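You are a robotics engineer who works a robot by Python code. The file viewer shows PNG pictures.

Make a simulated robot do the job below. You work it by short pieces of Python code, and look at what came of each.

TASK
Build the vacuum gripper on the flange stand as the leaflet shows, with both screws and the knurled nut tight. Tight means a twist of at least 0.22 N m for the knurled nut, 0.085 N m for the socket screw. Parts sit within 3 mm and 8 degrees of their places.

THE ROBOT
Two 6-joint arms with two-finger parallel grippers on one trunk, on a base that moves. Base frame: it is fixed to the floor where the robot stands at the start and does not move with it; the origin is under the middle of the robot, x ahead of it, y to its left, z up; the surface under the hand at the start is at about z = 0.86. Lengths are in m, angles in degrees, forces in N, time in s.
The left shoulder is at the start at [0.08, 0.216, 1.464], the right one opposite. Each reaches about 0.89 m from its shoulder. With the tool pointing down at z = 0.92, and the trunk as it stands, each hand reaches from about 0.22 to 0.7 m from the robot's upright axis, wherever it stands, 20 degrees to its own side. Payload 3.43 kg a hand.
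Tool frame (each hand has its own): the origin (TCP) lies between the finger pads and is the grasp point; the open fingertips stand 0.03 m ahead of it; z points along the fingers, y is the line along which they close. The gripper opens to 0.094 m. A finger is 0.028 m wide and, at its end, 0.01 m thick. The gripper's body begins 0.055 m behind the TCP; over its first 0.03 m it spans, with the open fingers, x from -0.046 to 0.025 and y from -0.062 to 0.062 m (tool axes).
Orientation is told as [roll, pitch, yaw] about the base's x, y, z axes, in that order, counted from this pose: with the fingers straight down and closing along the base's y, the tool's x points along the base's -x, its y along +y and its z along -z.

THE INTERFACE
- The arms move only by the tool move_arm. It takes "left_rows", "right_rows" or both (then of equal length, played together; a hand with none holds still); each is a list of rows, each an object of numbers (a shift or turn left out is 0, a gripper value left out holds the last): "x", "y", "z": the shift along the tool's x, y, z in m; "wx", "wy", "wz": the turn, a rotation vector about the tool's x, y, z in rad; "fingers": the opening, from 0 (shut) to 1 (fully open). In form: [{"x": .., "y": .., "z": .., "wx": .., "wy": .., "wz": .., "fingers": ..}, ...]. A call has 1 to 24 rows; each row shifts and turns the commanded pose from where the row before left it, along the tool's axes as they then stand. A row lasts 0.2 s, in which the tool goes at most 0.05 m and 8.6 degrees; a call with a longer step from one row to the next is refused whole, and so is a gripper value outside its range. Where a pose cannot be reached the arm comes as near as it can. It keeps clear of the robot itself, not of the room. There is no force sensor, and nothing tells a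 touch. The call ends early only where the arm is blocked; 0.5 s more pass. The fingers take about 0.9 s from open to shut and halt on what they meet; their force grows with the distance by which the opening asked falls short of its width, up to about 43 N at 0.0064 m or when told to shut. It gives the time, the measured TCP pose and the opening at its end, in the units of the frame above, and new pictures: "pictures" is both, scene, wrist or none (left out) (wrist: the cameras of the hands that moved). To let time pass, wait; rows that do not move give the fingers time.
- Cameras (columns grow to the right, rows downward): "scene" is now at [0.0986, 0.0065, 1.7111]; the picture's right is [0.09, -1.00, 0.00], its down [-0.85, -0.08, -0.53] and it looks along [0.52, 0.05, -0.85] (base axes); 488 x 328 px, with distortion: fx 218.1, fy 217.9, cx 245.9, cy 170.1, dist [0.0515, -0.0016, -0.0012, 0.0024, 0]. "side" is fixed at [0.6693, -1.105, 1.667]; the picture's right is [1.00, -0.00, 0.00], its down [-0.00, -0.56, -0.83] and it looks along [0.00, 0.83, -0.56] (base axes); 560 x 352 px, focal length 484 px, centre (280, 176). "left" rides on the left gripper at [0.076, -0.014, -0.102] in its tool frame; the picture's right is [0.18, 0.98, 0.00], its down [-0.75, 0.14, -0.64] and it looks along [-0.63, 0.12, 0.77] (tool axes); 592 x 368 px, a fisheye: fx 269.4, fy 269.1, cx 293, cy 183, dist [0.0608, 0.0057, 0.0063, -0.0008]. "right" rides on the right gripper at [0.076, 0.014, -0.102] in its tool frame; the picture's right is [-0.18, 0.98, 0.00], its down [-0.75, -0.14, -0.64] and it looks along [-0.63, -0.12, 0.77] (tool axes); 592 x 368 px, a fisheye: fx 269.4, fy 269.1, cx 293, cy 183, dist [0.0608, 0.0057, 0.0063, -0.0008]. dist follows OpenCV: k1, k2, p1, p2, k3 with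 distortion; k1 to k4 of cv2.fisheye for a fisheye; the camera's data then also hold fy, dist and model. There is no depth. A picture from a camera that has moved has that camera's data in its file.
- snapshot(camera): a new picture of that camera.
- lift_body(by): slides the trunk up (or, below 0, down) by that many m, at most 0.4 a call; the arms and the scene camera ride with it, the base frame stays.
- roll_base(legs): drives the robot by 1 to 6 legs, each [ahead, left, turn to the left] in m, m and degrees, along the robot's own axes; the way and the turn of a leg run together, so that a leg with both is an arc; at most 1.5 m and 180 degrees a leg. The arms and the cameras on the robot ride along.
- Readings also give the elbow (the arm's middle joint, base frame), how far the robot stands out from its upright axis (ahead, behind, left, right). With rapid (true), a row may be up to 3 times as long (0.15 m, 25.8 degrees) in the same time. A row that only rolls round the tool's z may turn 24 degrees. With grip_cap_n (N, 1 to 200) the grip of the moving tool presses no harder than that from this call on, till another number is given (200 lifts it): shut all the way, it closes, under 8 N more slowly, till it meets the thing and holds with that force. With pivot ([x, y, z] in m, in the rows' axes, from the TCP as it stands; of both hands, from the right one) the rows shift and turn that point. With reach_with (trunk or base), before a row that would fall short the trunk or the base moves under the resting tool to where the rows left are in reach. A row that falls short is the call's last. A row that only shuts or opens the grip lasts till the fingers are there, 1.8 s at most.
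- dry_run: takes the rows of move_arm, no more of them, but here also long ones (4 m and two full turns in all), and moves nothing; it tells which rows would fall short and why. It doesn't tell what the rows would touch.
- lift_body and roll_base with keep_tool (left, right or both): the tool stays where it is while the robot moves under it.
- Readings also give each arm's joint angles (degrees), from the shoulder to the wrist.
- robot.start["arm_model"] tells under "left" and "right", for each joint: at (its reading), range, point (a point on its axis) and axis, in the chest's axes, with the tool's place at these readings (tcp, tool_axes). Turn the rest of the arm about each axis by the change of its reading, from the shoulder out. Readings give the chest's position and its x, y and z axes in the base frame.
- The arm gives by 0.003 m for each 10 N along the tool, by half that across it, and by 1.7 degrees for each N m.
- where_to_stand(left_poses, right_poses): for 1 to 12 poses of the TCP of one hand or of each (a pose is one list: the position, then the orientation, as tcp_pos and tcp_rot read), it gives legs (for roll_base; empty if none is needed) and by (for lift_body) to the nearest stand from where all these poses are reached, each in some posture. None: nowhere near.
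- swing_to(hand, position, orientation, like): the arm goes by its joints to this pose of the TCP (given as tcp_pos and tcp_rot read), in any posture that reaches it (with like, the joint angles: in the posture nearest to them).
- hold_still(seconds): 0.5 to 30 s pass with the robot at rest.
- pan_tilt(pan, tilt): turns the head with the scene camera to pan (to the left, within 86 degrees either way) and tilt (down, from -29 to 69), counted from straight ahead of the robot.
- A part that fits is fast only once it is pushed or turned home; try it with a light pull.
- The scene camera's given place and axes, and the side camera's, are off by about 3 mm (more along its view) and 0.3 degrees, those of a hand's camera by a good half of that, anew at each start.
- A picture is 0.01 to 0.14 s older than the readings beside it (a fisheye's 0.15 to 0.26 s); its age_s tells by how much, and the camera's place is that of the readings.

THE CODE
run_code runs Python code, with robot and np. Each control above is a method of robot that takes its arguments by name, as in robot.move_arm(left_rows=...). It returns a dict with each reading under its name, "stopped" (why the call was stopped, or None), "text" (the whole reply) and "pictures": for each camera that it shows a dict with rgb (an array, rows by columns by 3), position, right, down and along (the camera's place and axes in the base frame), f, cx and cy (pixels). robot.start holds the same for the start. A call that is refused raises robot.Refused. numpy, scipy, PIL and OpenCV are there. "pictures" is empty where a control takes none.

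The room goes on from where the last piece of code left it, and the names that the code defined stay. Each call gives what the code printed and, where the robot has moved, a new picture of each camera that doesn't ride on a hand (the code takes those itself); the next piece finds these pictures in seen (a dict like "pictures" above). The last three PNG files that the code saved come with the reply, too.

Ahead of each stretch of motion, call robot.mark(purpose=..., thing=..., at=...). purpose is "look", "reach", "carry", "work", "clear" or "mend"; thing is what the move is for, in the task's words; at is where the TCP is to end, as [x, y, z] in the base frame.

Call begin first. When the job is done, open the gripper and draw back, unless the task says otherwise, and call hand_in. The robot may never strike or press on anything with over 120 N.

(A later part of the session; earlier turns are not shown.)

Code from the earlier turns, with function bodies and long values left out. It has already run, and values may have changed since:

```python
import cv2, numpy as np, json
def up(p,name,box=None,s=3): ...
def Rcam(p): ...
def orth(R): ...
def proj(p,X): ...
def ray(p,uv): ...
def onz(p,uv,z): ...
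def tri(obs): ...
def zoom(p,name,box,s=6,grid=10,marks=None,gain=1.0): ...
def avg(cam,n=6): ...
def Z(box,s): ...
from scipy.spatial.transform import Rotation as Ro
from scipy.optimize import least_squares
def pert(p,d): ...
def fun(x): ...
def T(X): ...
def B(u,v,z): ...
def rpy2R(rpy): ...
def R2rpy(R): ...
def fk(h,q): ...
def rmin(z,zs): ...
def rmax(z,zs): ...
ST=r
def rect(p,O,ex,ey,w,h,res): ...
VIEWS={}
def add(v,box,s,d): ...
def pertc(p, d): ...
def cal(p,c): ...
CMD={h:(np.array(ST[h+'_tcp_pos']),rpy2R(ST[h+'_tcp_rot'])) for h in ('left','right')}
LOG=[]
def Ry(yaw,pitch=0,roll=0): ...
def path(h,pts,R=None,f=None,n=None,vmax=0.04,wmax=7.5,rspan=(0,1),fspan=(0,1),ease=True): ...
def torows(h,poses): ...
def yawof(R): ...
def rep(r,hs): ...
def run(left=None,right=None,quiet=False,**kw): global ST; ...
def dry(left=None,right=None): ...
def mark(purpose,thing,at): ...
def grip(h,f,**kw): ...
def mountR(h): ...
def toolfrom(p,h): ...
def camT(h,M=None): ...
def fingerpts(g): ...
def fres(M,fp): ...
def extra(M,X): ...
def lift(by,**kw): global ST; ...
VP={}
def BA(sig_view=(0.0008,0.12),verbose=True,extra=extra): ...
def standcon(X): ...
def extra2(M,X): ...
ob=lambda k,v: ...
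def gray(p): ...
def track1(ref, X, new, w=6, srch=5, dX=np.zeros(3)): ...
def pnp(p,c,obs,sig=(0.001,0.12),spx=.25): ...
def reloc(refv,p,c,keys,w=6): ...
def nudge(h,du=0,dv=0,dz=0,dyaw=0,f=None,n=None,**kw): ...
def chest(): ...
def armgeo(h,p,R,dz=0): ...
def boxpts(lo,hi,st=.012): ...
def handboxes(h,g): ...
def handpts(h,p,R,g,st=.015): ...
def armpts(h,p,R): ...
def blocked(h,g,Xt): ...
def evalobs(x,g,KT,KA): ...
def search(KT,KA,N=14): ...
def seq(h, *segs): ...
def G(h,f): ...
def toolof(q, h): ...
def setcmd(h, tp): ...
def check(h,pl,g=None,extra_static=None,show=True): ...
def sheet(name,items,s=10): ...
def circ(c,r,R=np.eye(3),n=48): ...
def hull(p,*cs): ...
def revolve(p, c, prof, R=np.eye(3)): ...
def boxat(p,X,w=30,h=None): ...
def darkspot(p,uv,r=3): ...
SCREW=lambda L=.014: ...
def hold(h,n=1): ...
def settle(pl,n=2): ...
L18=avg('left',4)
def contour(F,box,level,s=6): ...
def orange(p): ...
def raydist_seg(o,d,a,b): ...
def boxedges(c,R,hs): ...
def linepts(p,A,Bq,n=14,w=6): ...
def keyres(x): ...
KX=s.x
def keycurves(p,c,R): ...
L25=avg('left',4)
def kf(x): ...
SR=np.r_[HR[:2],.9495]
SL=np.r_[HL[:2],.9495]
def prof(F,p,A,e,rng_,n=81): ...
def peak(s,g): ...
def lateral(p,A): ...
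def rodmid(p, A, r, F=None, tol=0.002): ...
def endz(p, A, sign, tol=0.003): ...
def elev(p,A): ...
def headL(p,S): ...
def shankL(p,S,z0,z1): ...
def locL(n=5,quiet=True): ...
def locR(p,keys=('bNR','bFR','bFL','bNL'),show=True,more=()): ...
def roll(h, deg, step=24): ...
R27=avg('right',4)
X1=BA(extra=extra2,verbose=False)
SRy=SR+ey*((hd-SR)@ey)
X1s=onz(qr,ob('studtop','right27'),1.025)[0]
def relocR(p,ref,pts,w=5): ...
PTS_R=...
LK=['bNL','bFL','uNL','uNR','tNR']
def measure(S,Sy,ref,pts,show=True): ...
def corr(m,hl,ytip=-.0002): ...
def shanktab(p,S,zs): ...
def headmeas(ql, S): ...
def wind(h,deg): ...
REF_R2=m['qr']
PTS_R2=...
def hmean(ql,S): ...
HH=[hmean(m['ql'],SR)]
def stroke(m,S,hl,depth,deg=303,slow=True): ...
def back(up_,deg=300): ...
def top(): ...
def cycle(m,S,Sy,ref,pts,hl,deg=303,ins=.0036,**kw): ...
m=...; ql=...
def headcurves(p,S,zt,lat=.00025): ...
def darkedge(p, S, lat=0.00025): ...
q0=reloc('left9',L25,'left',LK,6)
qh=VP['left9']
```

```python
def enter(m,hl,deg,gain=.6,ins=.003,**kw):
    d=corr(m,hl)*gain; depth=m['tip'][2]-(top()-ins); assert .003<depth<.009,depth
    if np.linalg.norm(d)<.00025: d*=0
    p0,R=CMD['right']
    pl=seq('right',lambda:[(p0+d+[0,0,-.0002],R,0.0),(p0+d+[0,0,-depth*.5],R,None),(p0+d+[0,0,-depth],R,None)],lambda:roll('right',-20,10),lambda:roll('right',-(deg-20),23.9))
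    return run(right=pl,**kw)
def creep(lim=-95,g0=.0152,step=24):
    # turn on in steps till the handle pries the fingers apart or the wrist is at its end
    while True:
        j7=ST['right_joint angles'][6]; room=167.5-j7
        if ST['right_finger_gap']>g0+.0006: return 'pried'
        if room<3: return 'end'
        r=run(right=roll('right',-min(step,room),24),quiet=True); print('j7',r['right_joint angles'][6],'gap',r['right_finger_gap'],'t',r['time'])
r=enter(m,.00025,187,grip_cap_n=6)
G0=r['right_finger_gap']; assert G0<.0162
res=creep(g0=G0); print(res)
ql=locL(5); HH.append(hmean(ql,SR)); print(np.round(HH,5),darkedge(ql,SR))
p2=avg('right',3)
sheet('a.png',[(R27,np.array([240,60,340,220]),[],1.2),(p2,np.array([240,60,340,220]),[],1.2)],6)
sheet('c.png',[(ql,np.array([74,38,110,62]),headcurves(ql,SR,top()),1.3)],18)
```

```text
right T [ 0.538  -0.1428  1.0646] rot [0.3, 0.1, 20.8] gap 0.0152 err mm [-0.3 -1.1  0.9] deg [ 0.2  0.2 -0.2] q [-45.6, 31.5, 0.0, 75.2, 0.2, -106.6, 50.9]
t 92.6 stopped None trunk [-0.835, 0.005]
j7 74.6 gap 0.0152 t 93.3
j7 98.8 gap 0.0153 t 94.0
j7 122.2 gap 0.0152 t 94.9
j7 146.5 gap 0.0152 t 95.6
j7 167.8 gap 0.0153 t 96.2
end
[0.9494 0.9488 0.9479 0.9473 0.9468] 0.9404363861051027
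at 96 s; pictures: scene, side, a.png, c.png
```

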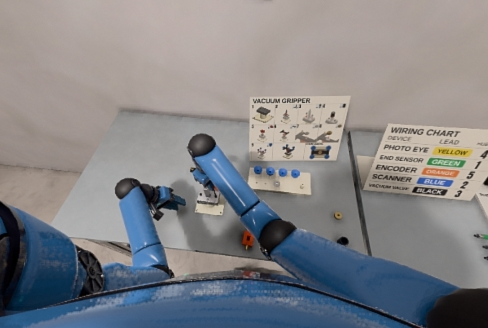

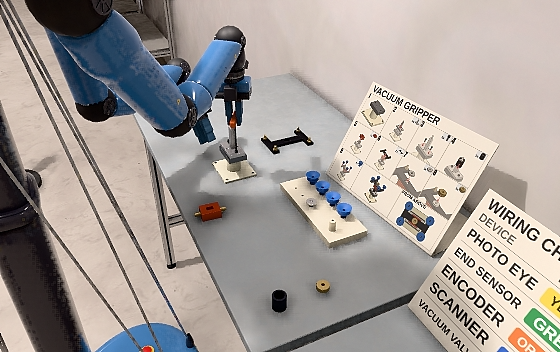

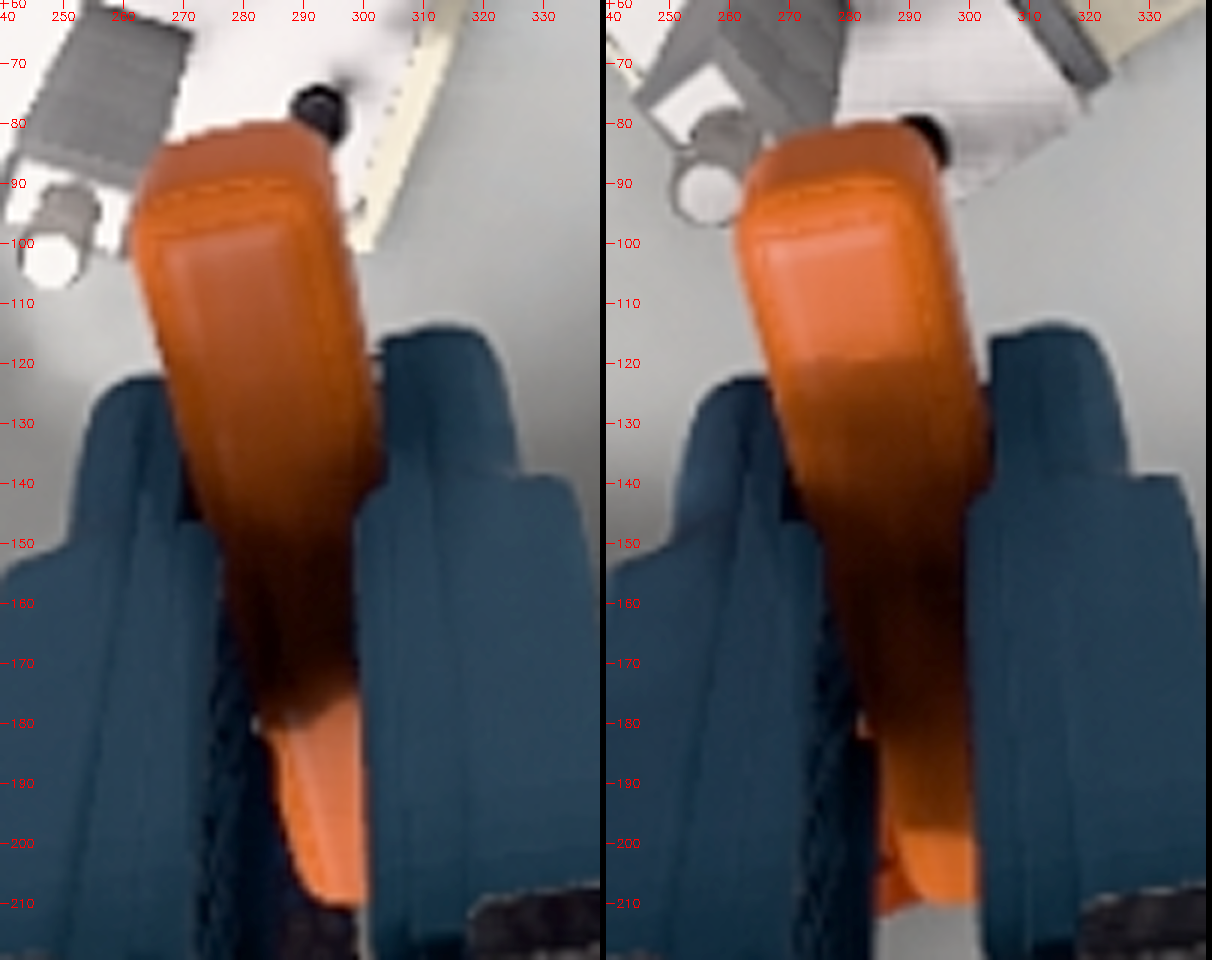

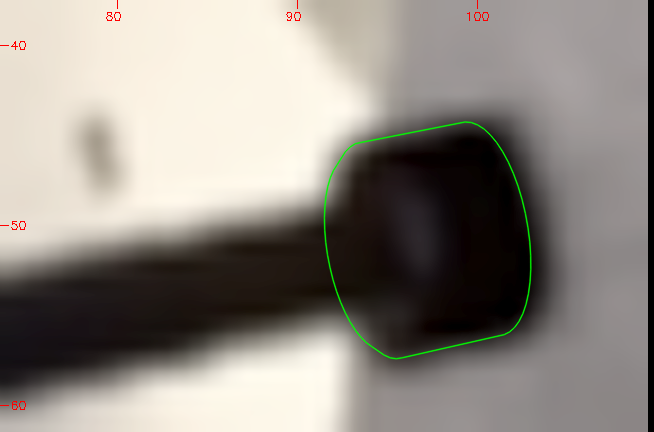

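```python
back(.0056)
m=measure(np.r_[SR[:2],top()],SRy,REF_R2,PTS_R2); print('corr',T(corr(m,.00025)),T(CMD['right'][0]))
r=enter(m,.00025,44)
res=creep(g0=.0152,step=30); print(res)
ql=locL(5); HH.append(hmean(ql,SR)); print(np.round(HH,5),darkedge(ql,SR))
p2=avg('right',3)
sheet('a.png',[(R27,np.array([240,60,340,220]),[],1.2),(p2,np.array([240,60,340,220]),[],1.2)],6)
sheet('c.png',[(ql,np.array([74,38,110,62]),headcurves(ql,SR,top()),1.3)],18)
```

```text
n 7 res 0.21 | axis at tip [ 0.5397 -0.1416  0.949 ] | axis lat 0.32 dy 0.64 | shank lat 1.01 slope -0.14 w 4.94 | head lat 0.42 top 0.9478 tip z nan
corr [-0.0013  0.0004  0.    ] [ 0.5383 -0.1417  1.0693]
right T [ 0.5391 -0.1428  1.0654] rot [-0.3, -0.2, 163.8] gap 0.0158 err mm [ 1.6 -1.4  1.8] deg [0.3 0.1 0.8] q [-45.7, 31.3, 0.0, 75.9, 0.2, -106.9, -92.0]
t 101.6 stopped None trunk [-0.835, 0.005]
j7 -61.6 gap 0.0167 t 102.8
pried
[0.9494 0.9488 0.9479 0.9473 0.9468 0.9467] 0.9404949895332854
at 103 s; pictures: scene, side, a.png, c.png
```

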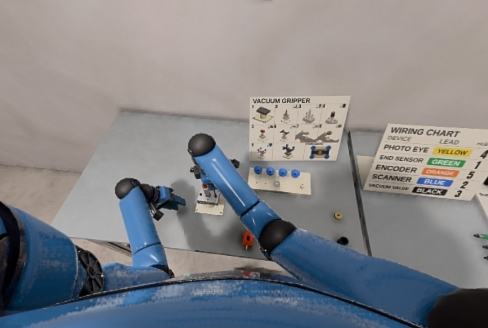

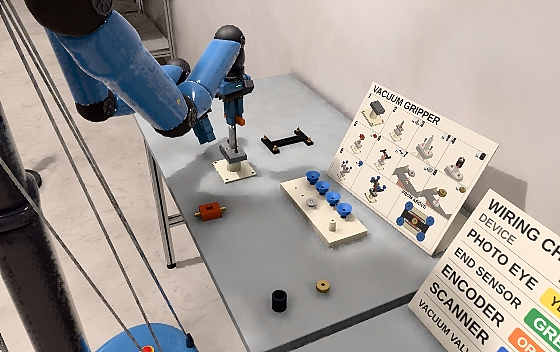

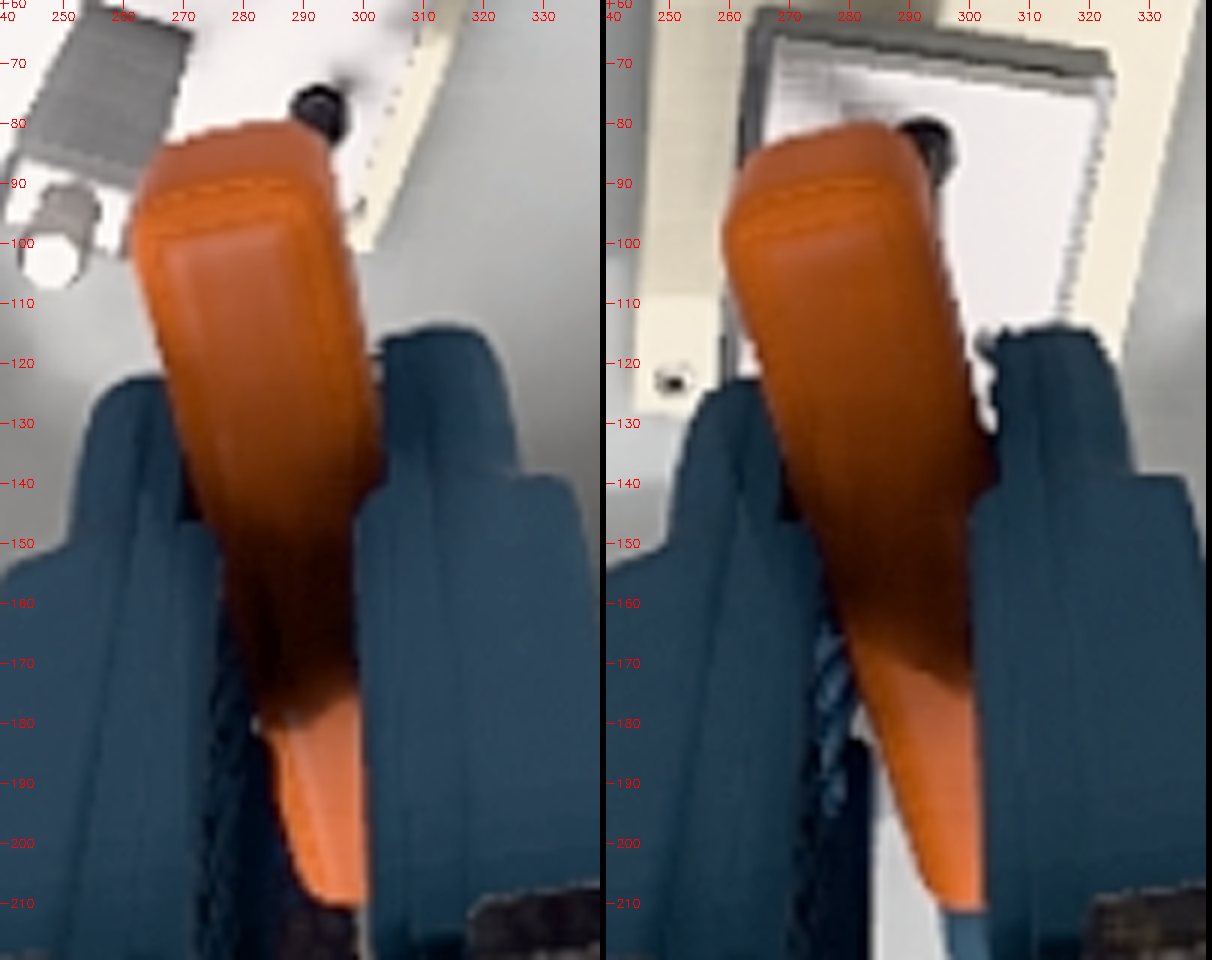

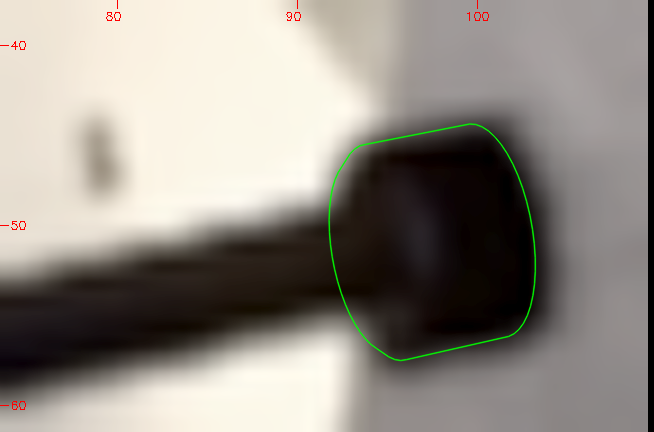

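```python
def handle_angle(p):
    c=dict(camT('right')); C=contour(orange(p),(250,70,315,222),62); C=C[(C[:,1]<116)&~((C[:,0]>288)&(C[:,1]<90))|((C[:,1]>195)&(C[:,0]<299)&(C[:,1]<207))]
    d=ray(c,C)
    def f(x):
        R=Ro.from_euler('xyz',x[3:6],degrees=True).as_matrix(); E=boxedges(x[:3],R,KX[6:9]-KX[9])
        return np.r_[(np.min([raydist_seg(c['position'],d,a,b) for a,b in E],0)-KX[9]-x[6])/.0003,x[1]/.0001,x[3]/.2,x[4]/.5,x[5]/20,(x[2]-.0163)/.0007]
    s=least_squares(f,np.array([0,0,.016,0,0,0,0.]),x_scale=[1e-3]*3+[1]*3+[1e-3],loss='soft_l1'); return np.round(s.x*[1000,1000,1000,1,1,1,1000],2)
print('free',handle_angle(R27)); print('now',handle_angle(p2))
r=robot.hold_still(seconds=1.0); ST=r; rep(r,['right'])
p3=avg('right',3); print('after wait',handle_angle(p3))
for c,l in LOG[-9:]: print(l['time'],l['right_finger_gap'],l['right_tcp_rot'],round(yawof(c['right'][1]),1),l['right_joint angles'])
```

```text
free [-0.22 -0.01 16.21 -0.04 -0.17 -0.26  0.1 ]
now [ 0.65 -0.11 14.79 -0.04 -0.24 -2.19 -0.31]
right T [ 0.5394 -0.1403  1.0667] rot [-0.3, -0.1, 133.4] gap 0.0167 err mm [1.9 1.2 3.1] deg [ 0.3 -0.2  0.4] q [-45.7, 31.5, 0.0, 75.5, 0.0, -106.8, -61.5]
t 103.8 stopped None trunk [-0.835, 0.005]
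after wait [ 0.53 -0.11 15.   -0.02 -0.22 -2.32 -0.28]
92.6 0.0152 [0.3, 0.1, 20.8] 21.0 [-45.6, 31.5, 0.0, 75.2, 0.2, -106.6, 50.9]
93.3 0.0152 [0.0, 0.1, -2.8] -3.0 [-45.7, 31.7, 0.0, 74.9, 0.1, -106.6, 74.6]
94.0 0.0153 [0.1, 0.1, -27.0] -27.0 [-45.7, 31.6, 0.0, 75.2, 0.1, -106.6, 98.8]
94.9 0.0152 [0.0, 0.4, -50.5] -51.0 [-45.6, 31.5, 0.0, 75.2, 0.2, -106.6, 122.2]
95.6 0.0152 [-0.3, 0.0, -74.6] -75.0 [-45.6, 31.7, 0.0, 74.9, 0.2, -106.7, 146.5]
96.2 0.0153 [0.0, 0.2, -95.9] -96.0 [-45.7, 31.5, 0.0, 75.1, 0.1, -106.6, 167.8]
99.9 0.0152 [-0.2, -0.2, -153.0] -153.0 [-45.5, 31.8, 0.0, 75.5, 0.2, -107.4, -135.3]
101.6 0.0158 [-0.3, -0.2, 163.8] 163.0 [-45.7, 31.3, 0.0, 75.9, 0.2, -106.9, -92.0]
102.8 0.0167 [-0.3, -0.1, 133.5] 133.0 [-45.7, 31.5, 0.0, 75.5, 0.0, -106.8, -61.6]
at 104 s; pictures: scene, side
```

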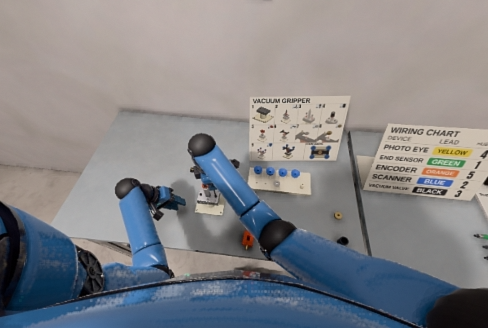

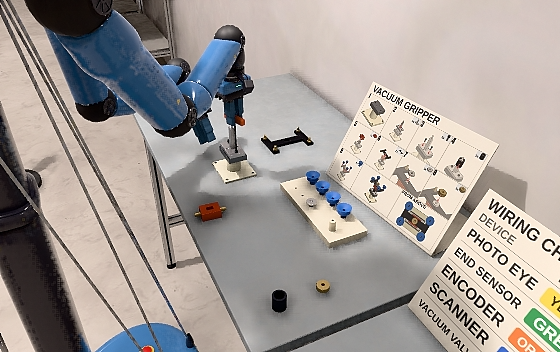

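```python
mark('carry','T-handle hex key',SL+[0,0,.125])
pl=seq('right',lambda:nudge('right',0,0,.002,dyaw=3.5,n=1),lambda:nudge('right',0,0,.004,dyaw=1,n=1),lambda:nudge('right',0,0,.008,n=1),
  lambda:path('right',[B(.522,-.131,1.083),B(.514,-.11,1.084),B(.522,-.088,1.084),np.r_[SL[:2],1.082]],Ry(240),wmax=8.4,ease=False),hold('right',2))
o=check('right',pl,g=.015,show=False)
print(np.round(o[:,:4],4))
run(right=pl,grip_cap_n=25)
R30=avg('right',4); ql=locL(6); VIEWS['right30']=('right',R30)
print(handle_angle(R30))
q=cal(R30,'right'); sheet('a.png',[(q,np.array([230,10,400,150]),[proj(q,X1[k]) for k in ('bFR','bFL','bNR','bNL','ahF','ahN','cFL','cNL','cFR')]+[proj(q,SL),proj(q,X1s)],1.1)],8)
sheet('c.png',[(ql,np.array([60,80,160,150]),[],1.3),],12)
```

```text
rows 18 min other hand 0.061 static 0.011; j6 max 110 D max 0.620
[[   0.5376   -0.1415    1.0656  136.5   ]
 [   0.5376   -0.1415    1.0696  137.5   ]
 [   0.5376   -0.1415    1.0776  137.5   ]
 [   0.5317   -0.1382    1.08    145.3846]
 [   0.5265   -0.1346    1.0819  153.2692]
 [   0.5219   -0.1309    1.083   161.1538]
 [   0.5179   -0.1258    1.0835  169.0385]
 [   0.5149   -0.1191    1.0838  176.9231]
 [   0.5137   -0.1124    1.084  -175.1923]
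 [   0.5149   -0.1067    1.084  -167.3077]
 [   0.517    -0.1004    1.084  -159.4231]
 [   0.5194   -0.0938    1.084  -151.5385]
 [   0.522    -0.088     1.084  -143.6538]
 [   0.5259   -0.0836    1.0837 -135.7692]
 [   0.532    -0.0806    1.0829 -127.8846]
 [   0.5391   -0.0786    1.082  -120.    ]
 [   0.5391   -0.0786    1.082  -120.    ]
 [   0.5391   -0.0786    1.082  -120.    ]]
right T [ 0.5409 -0.0798  1.0833] rot [-0.1, 0.0, -120.1] gap 0.015 err mm [ 1.8 -1.3  1.3] deg [ 0.1  0.1 -0.1] q [-49.8, 41.2, 0.0, 61.3, 0.1, -102.6, -164.0]
t 107.5 stopped None trunk [-0.835, 0.005]
[-0.28 -0.05 15.97 -0.01 -0.05 -0.3   0.11]
at 108 s; pictures: scene, side, a.png, c.png
```

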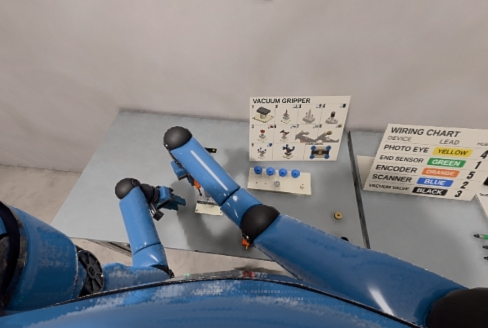

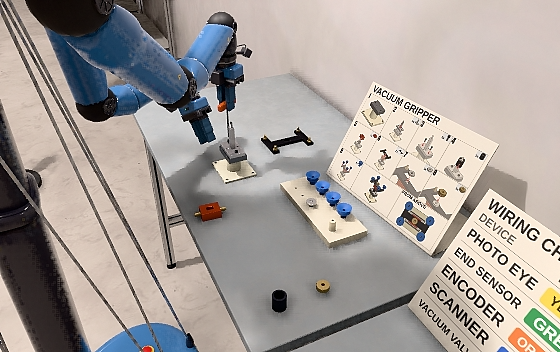

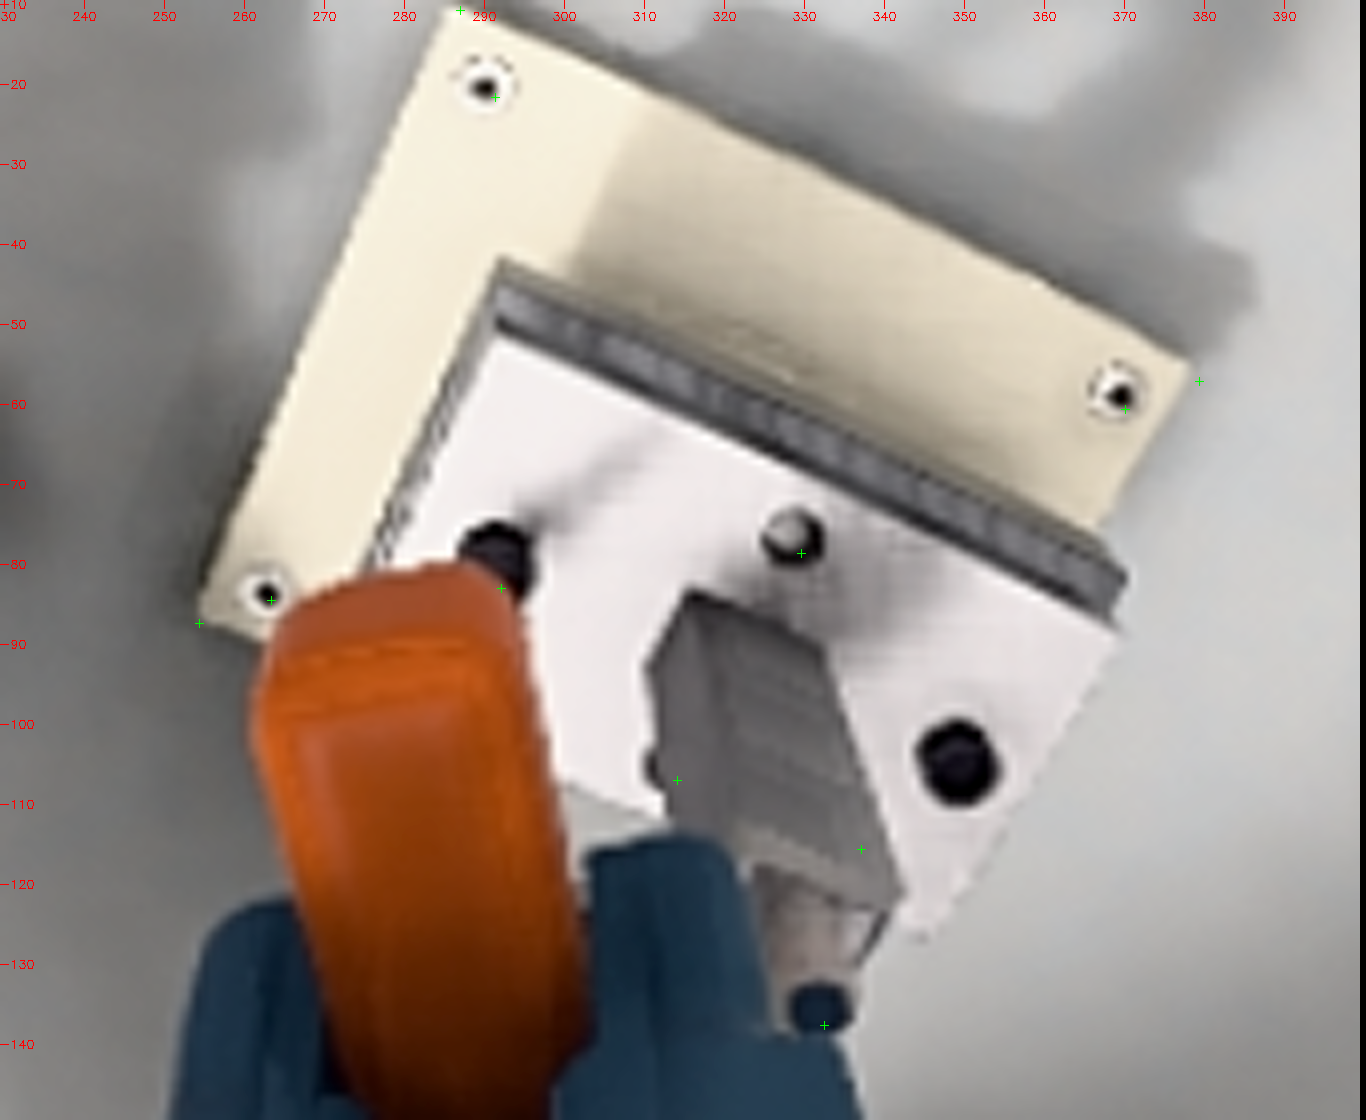

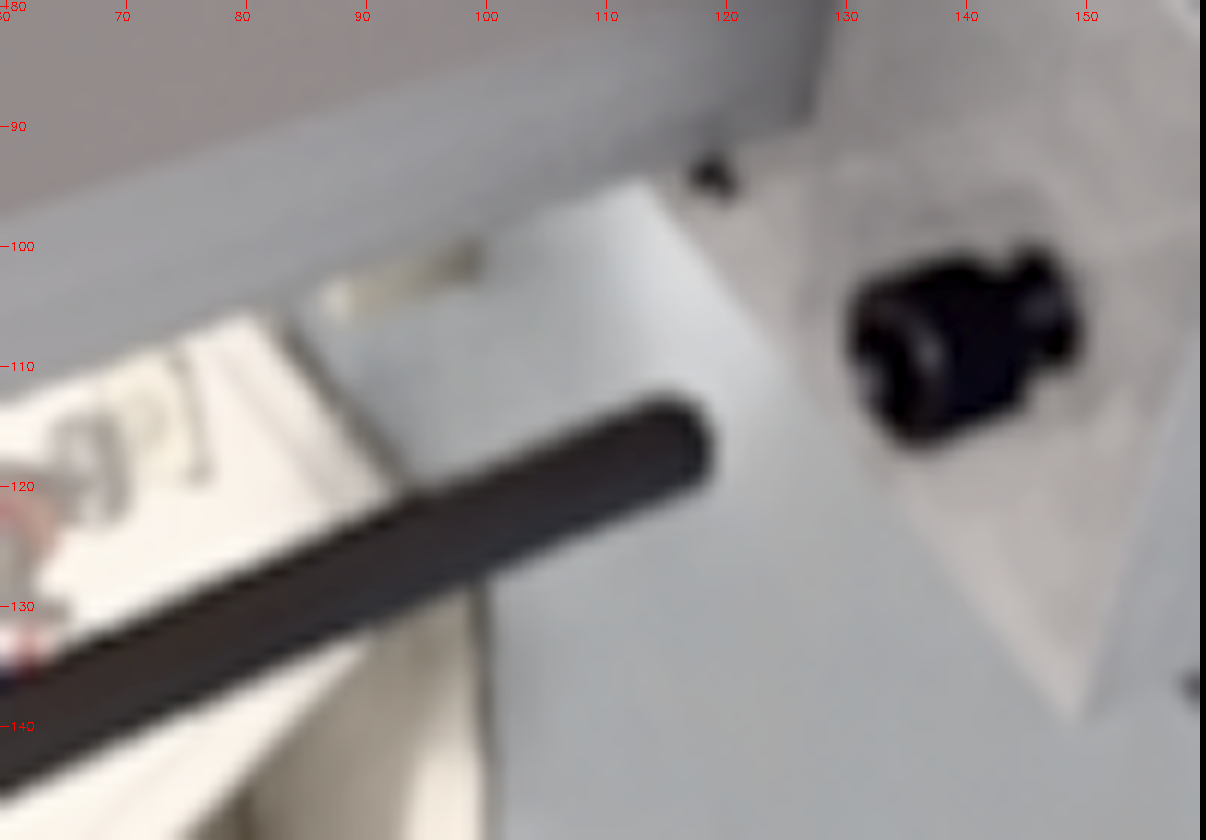

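```python
z=Z((230,10),8)
obs=[(X1[k],z(*xy)) for k,xy in dict(bFL=(485,88),bFR=(1120,396),bNL=(266,594),ahF=(793,539),cFR=(1193,362),cNL=(197,612)).items()]+[(X1s,z(819,1010))]
REF_L,res,d=pnp(R30,'right',obs,sig=(.001,.12),spx=.2); print(res,d)
tp,tR=toolof(REF_L,'right'); print(T(tp),R2rpy(tR))
hd=onz(REF_L,(291.7,80.2),.949)[0]; ey=tR[:,1].copy(); ey[2]=0; SLy=SL+ey*((hd-SL)@ey); print(T(hd),T(SL),T(SLy))
PTS_L=[onz(REF_L,uv,X[2])[0] for X,uv in obs]+[onz(REF_L,z(958,762),.946)[0]]
m=measure(SL,SLy,REF_L,PTS_L); HLAT=m['hl']; d=corr(m,HLAT); print('corr',T(d),hmean(m['ql'],SL))
HH=[hmean(m['ql'],SL)]
mark('work','socket screw',SL+[0,0,.115])
run(right=settle(path('right',[CMD['right'][0]+d*.8+[0,0,.9525-m['tip'][2]]],n=2),2))
m=measure(SL,SLy,REF_L,PTS_L); print('corr',T(corr(m,HLAT)))
sheet('c.png',[(m['ql'],np.array([105,90,160,130]),[],1.3),],14)
```

```text
[ 0.16 -0.14 -0.06 -0.11  0.03 -0.38  0.24  0.12  0.    0.62 -0.37  0.36 -0.07 -0.11] [ 0.0007  0.0007  0.     -0.0029 -0.0015  0.0055]
[ 0.5409 -0.0787  1.083 ] [  -0.0512   -0.3004 -120.2365]
[ 0.5403 -0.0785  0.949 ] [ 0.5391 -0.0786  0.9495] [ 0.5394 -0.079   0.9495]
n 8 res 0.07 | axis at tip [ 0.5402 -0.079   0.9614] | axis lat 0.31 dy 0.39 | shank lat -0.39 slope 0.85 w 4.97 | head lat 0.01 top 0.9503 tip z 0.9616
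corr [0.0002 0.0004 0.    ] 0.9508613398656673
right T [ 0.5403 -0.0777  1.0734] rot [-0.1, 0.0, -120.2] gap 0.0149 err mm [1.  0.6 0.3] deg [ 0.1  0.1 -0.2] q [-49.8, 41.2, 0.0, 59.7, 0.1, -101.0, -163.9]
t 108.4 stopped None trunk [-0.835, 0.005]
n 7 res 0.16 | axis at tip [ 0.5406 -0.0784  0.9528] | axis lat 1.04 dy 0.08 | shank lat 0.06 slope 0.84 w 5.00 | head lat 0.08 top 0.9455 tip z nan
corr [ 0.0001 -0.0001  0.    ]
at 108 s; pictures: scene, side, c.png
```

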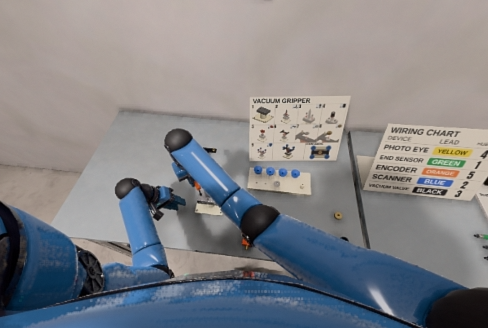

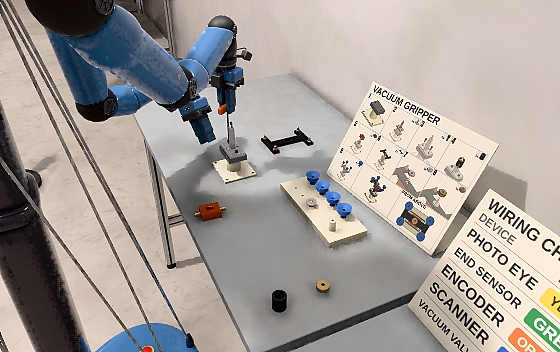

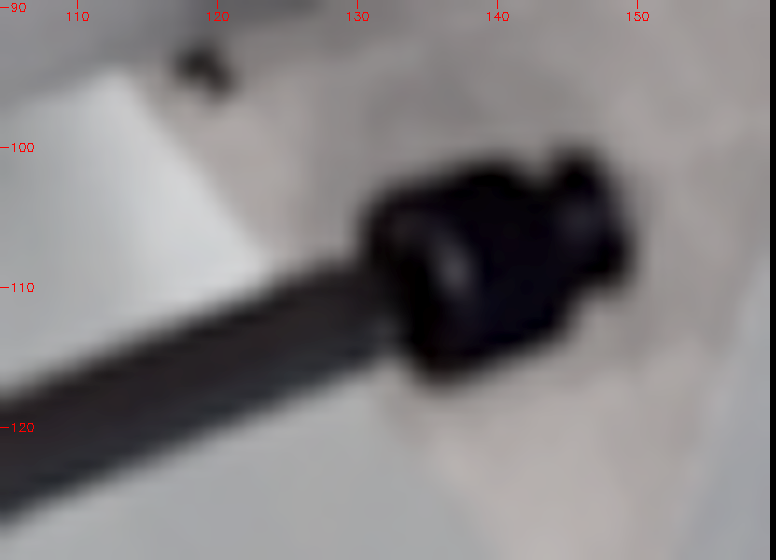

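```python
r0=run(right=seq('right',lambda:nudge('right',0,0,-.0048,n=2),lambda:roll('right',-64,11),hold('right',2)),grip_cap_n=12)
m2=measure(SL,SLy,REF_L,PTS_L); print(hmean(m2['ql'],SL))
dz=r0['right_tcp_pos'][2]-CMD['right'][0][2]; print('tip z',m2['tip'][2],dz)
if m2['tip'][2]<.9492 and dz<.002:
    pl=seq('right',lambda:path('right',[CMD['right'][0]-m['e']*.0008+[0,0,-.0014]],n=1),lambda:roll('right',-267,23),hold('right',1))
    run(right=pl)
    ql=locL(5); HH.append(hmean(ql,SL)); print(np.round(HH,5))
    back(.0056)
    m=measure(np.r_[SL[:2],top()],SLy,REF_L,PTS_L); print('corr',T(corr(m,HLAT)),T(CMD['right'][0]))
    sheet('c.png',[(x,np.array([115,92,155,124]),[],1.3) for x in (ql,m['ql'])],14)
```

```text
right T [ 0.54   -0.0786  1.0679] rot [0.0, -0.1, 176.0] gap 0.0153 err mm [ 0.7 -0.3 -0.4] deg [0.  0.1 0. ] q [-49.8, 40.8, 0.0, 59.6, 0.0, -100.4, -100.1]
t 110.6 stopped None trunk [-0.835, 0.005]
n 1 res 0.02 | axis at tip [ 0.5402 -0.0797  0.9476] | axis lat -0.23 dy 0.18 | shank lat 0.07 slope 0.06 w 5.04 | head lat nan top nan tip z nan
0.9507623430628808
tip z 0.947585226146813 -0.00037111186631499926
right T [ 0.5391 -0.0778  1.0685] rot [-0.2, 0.3, -90.8] gap 0.0153 err mm [0.3 1.1 1.6] deg [0.3 0.2 0.2] q [-49.8, 40.5, 0.0, 59.9, 0.3, -100.1, 166.7]
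t 113.6 stopped None trunk [-0.835, 0.005]
[0.9509 0.95  ]
n 5 res 0.41 | axis at tip [ 0.5397 -0.0795  0.9518] | axis lat -0.39 dy 0.49 | shank lat -1.07 slope 0.47 w 4.64 | head lat -0.01 top 0.9493 tip z nan
corr [0.0012 0.0004 0.    ] [ 0.5388 -0.0789  1.0725]
at 117 s; pictures: scene, side, c.png
```

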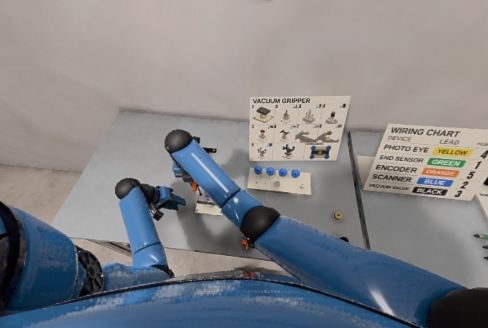

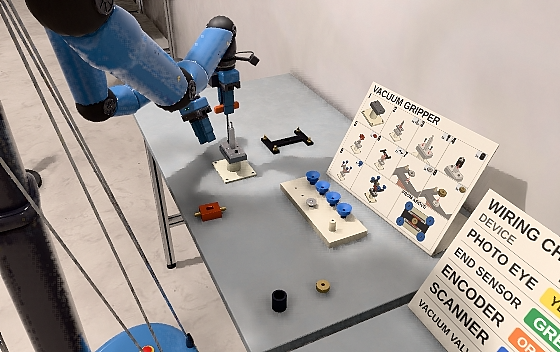

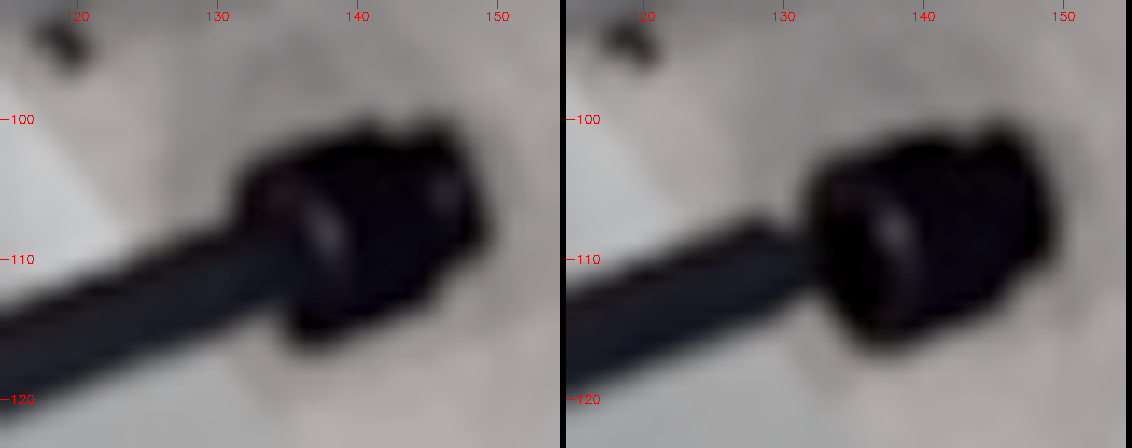

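```python
REF_L2=m['qr']
PTS_L2=[onz(REF_L2,darkspot(REF_L2,proj(REF_L2,X1[k])[0],2),X1[k][2])[0] for k in ('bFR','bFL')]+[PTS_L[3],PTS_L[-1],X1['cFL'],X1['cFR'],X1['cNL']]
def cycle2(m,S,Sy,ref,pts,hl,gain=.8,**kw):
    r=enter(m,hl,303,gain=gain,**kw); r=run(right=hold('right',1)(),quiet=True) if False else r
    ql=locL(5); HH.append(hmean(ql,S)); print('head',np.round(HH,5))
    back(.0056)
    m=measure(np.r_[S[:2],top()],Sy,ref,pts); HH[-1]=hmean(m['ql'],S); print('corr',T(corr(m,hl)),T(CMD['right'][0]),HH[-1])
    return m,ql,r
for i in range(3):
    m,ql,r=cycle2(m,SL,SLy,REF_L2,PTS_L2,HLAT,gain=.85 if i==0 else .7)
    if HH[-2]-HH[-1]<.00035 or r['right_finger_gap']>.0157 or np.linalg.norm(corr(m,HLAT))>.002: print('check'); break
sheet('c.png',[(x,np.array([115,92,155,124]),[],1.3) for x in (ql,m['ql'])],14)
```

```text
right T [ 0.5402 -0.0798  1.0672] rot [-0.4, 0.0, -90.9] gap 0.0153 err mm [ 0.3 -1.3 -0. ] deg [0.  0.4 0.1] q [-49.7, 40.8, 0.0, 59.4, 0.4, -100.2, 166.7]
t 121.1 stopped None trunk [-0.835, 0.005]
head [0.9509 0.95   0.9493]
n 7 res 0.46 | axis at tip [ 0.5416 -0.0792  0.9527] | axis lat 0.99 dy 0.38 | shank lat 0.92 slope -0.27 w 4.64 | head lat -0.08 top 0.9490 tip z nan
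corr [-0.0015  0.      0.    ] [ 0.5398 -0.0786  1.0728] 0.9493436900502967
right T [ 0.5386 -0.0783  1.0665] rot [0.0, 0.0, -90.6] gap 0.0153 err mm [-0.2  0.3  0.5] deg [-0.   0.   0.4] q [-49.9, 40.5, 0.0, 59.6, 0.0, -100.1, 166.7]
t 128.8 stopped None trunk [-0.835, 0.005]
head [0.9509 0.95   0.9493 0.9486]
n 7 res 1.01 | axis at tip [ 0.5391 -0.0792  0.951 ] | axis lat -0.53 dy 0.16 | shank lat -0.39 slope 0.15 w 4.68 | head lat -0.01 top 0.9477 tip z nan
corr [0.0006 0.     0.    ] [ 0.5388 -0.0786  1.0716] 0.9485668589072787
right T [ 0.5386 -0.0794  1.0669] rot [0.1, -0.1, -90.6] gap 0.0153 err mm [-0.6 -0.9  1.3] deg [-0.1 -0.1  0.4] q [-50.0, 40.6, 0.0, 59.5, -0.1, -100.0, 166.7]
t 136.3 stopped None trunk [-0.835, 0.005]
head [0.9509 0.95   0.9493 0.9486 0.9477]
n 7 res 0.39 | axis at tip [ 0.5399 -0.0788  0.9508] | axis lat 0.27 dy -0.19 | shank lat 0.29 slope -0.07 w 4.72 | head lat 0.09 top 0.9470 tip z nan
corr [ 0.     -0.0004  0.    ] [ 0.5392 -0.0785  1.0712] 0.9475084272674799
at 140 s; pictures: scene, side, c.png
```

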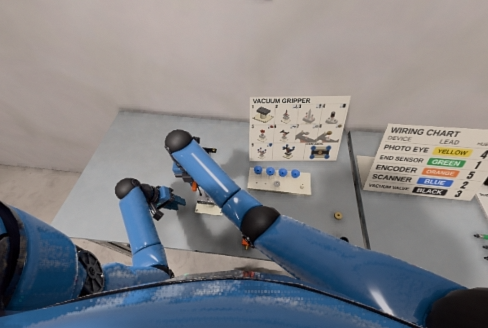

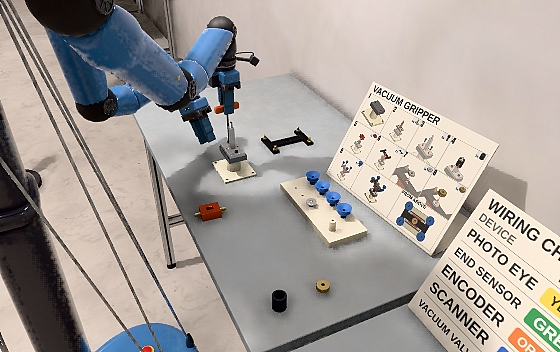

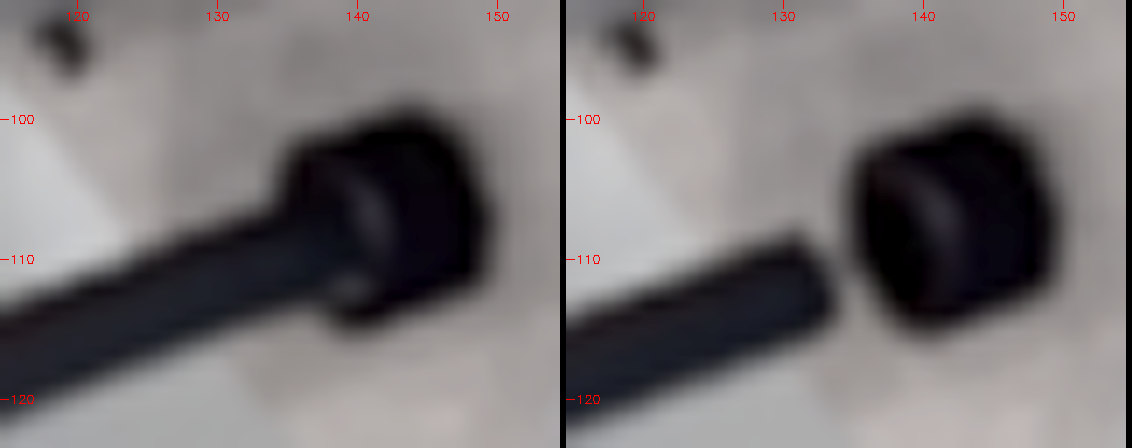

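```python
def creep(g0=.0153,step=22,thr=.0004):
    while True:
        j7=ST['right_joint angles'][6]; room=167.5-j7
        if ST['right_finger_gap']>g0+thr: return 'pried'
        if room<3: return 'end'
        r=run(right=roll('right',-min(step,room),24),quiet=True); print('j7',r['right_joint angles'][6],'gap',r['right_finger_gap'],'t',r['time'],'lag',round(((r['right_tcp_rot'][2]-yawof(CMD['right'][1]))+180)%360-180,1))
r=enter(m,HLAT,163,grip_cap_n=6)
res=creep(); print(res)
ql=locL(5); HH.append(hmean(ql,SL)); print(np.round(HH,5),darkedge(ql,SL,0))
p2=avg('right',3); print(handle_angle(p2))
sheet('c.png',[(ql,np.array([115,92,155,124]),headcurves(ql,SL,top(),0),1.3)],16)
```

```text
right T [ 0.5396 -0.078   1.0659] rot [0.1, -0.3, 49.4] gap 0.0158 err mm [0.4 0.5 1.5] deg [ 0.3 -0.1  0.4] q [-49.9, 40.5, 0.0, 59.6, 0.0, -99.8, 26.7]
t 142.5 stopped None trunk [-0.835, 0.005]
pried
[0.9509 0.95   0.9493 0.9486 0.9475 0.9473] 0.9410204122089703
[-0.65 -0.03 16.06 -0.07 -0.11  0.07  0.24]
at 143 s; pictures: scene, side, c.png
```

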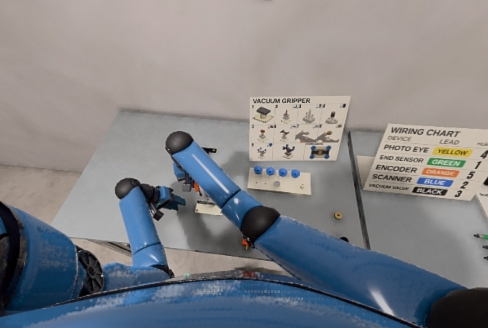

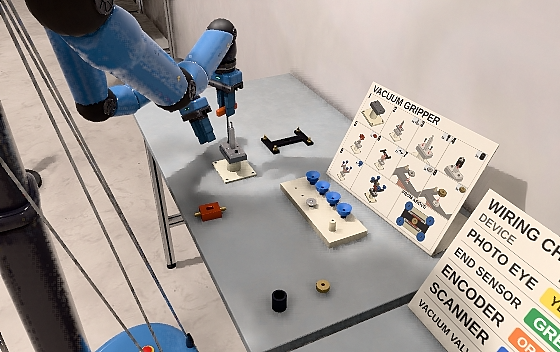

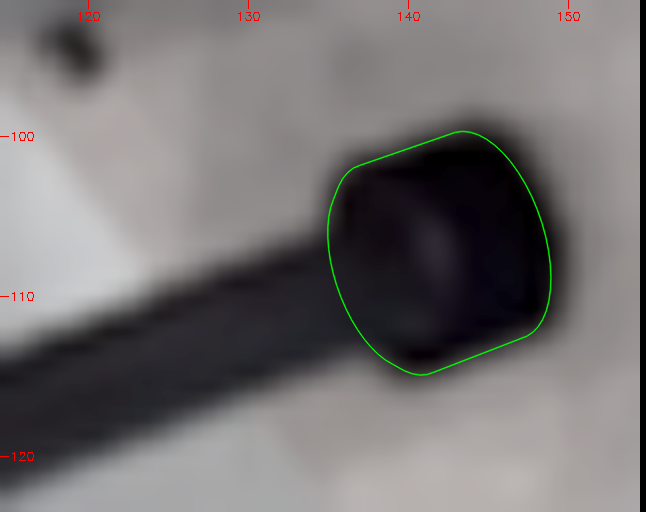

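```python
r=run(right=settle(roll('right',-14,14),2))
p2=avg('right',3); print(handle_angle(p2)); ql=locL(5); print(hmean(ql,SL),darkedge(ql,SL,0),shankL(ql,SL,.953,.985))
```

```text
right T [ 0.5386 -0.0792  1.0638] rot [0.0, -0.3, 35.4] gap 0.0158 err mm [-0.6 -0.6 -0.6] deg [ 0.2 -0.2  0.4] q [-49.9, 40.5, 0.0, 59.3, -0.1, -99.7, 40.6]
t 143.4 stopped None trunk [-0.835, 0.005]
[-0.41 -0.07 15.81 -0.04 -0.01 -0.06  0.19]
0.9473113078271662 0.9409614990158957 (np.float64(-0.00022722715513781743), np.float64(-0.037342186151931626), np.float64(0.004795191393295988), np.int64(25), np.float64(4.756273668524956e-05))
at 143 s; pictures: scene, side
```

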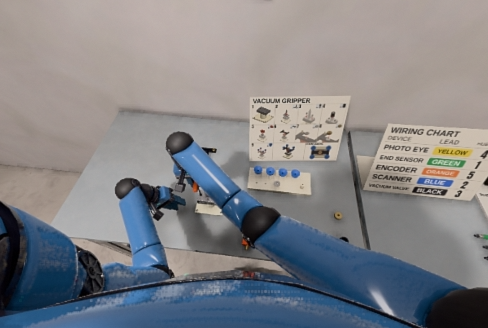

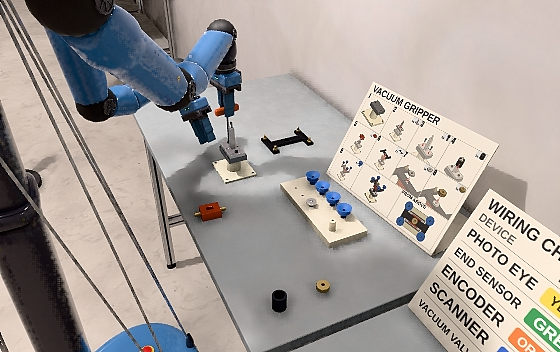

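```python
res=creep(g0=.0158,step=20,thr=.0003); print(res)
run(right=hold('right',2)())
p2=avg('right',3); print(handle_angle(p2)); ql=locL(5); print(hmean(ql,SL),darkedge(ql,SL,0))
sheet('a.png',[(R27,np.array([240,60,340,220]),[],1.2),(p2,np.array([240,60,340,220]),[],1.2)],6)
```

```text
j7 60.7 gap 0.0158 t 144.2 lag 0.3
j7 80.5 gap 0.0158 t 144.8 lag 0.5
j7 100.7 gap 0.0158 t 145.5 lag 0.3
j7 120.5 gap 0.0158 t 146.0 lag 0.3
j7 140.7 gap 0.0158 t 146.7 lag 0.2
j7 160.6 gap 0.0158 t 147.2 lag 0.4
j7 167.5 gap 0.0158 t 147.8 lag 0.3
end
right T [ 0.5389 -0.0792  1.064 ] rot [-0.2, -0.3, -91.5] gap 0.0158 err mm [-0.3 -0.7 -0.4] deg [-0.3  0.2  0.4] q [-49.8, 40.9, 0.0, 58.6, 0.1, -99.8, 167.5]
t 148.2 stopped None trunk [-0.835, 0.005]
[-0.58 -0.08 15.78  0.03 -0.05 -0.47  0.2 ]
0.9469670979689453 0.9406686878059989
at 148 s; pictures: scene, side, a.png
```

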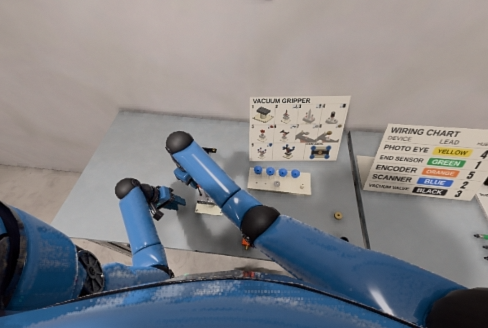

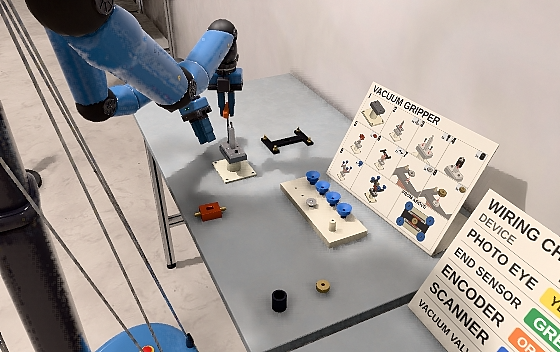

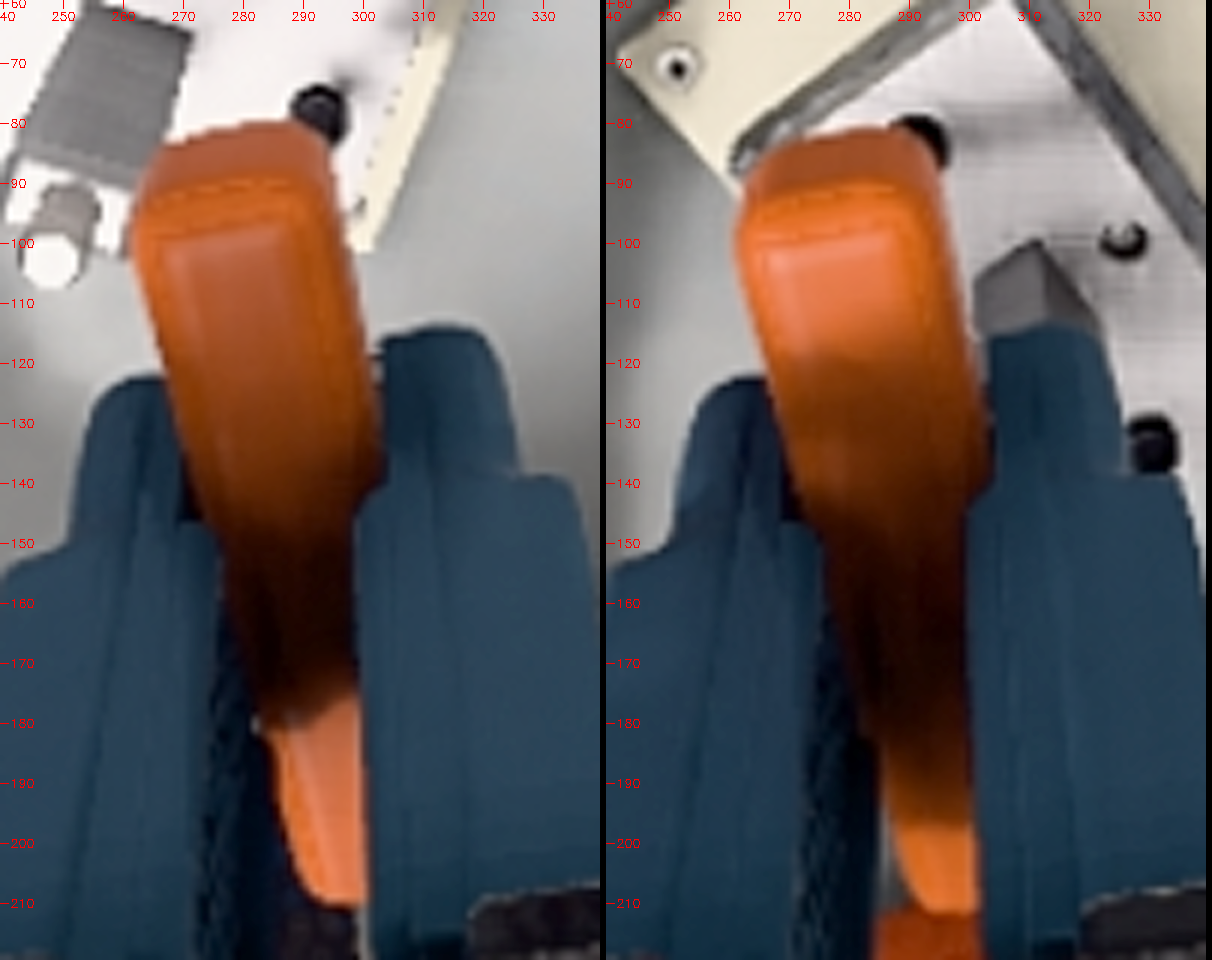

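```python
HH.append(hmean(ql,SL))
run(right=seq('right',lambda:nudge('right',0,0,.0056,dyaw=3,n=1),hold('right',1),lambda:wind('right',240),hold('right',3)),quiet=True)
print(ST['right_finger_gap'],ST['right_joint angles'])
m=measure(np.r_[SL[:2],top()],SLy,REF_L2,PTS_L2); print('corr',T(corr(m,HLAT)),T(CMD['right'][0]))
q=m['qr']; sheet('a.png',[(q,np.array([200,10,400,170]),[proj(q,x) for x in PTS_L2],1.1)],5)
sheet('c.png',[(m['ql'],np.array([115,92,155,124]),[],1.3)],16)
```

```text
0.0158 [-49.8, 40.8, 0.0, 59.9, 0.0, -100.7, -75.5]
n 1 res 0.04 | axis at tip [ 0.5399 -0.0789  0.9504] | axis lat 0.19 dy -0.46 | shank lat 0.94 slope -0.25 w 4.62 | head lat 0.01 top 0.9467 tip z nan
corr [ 0.0001 -0.0012  0.    ] [ 0.5392 -0.0785  1.07  ]
at 152 s; pictures: scene, side, a.png, c.png
```

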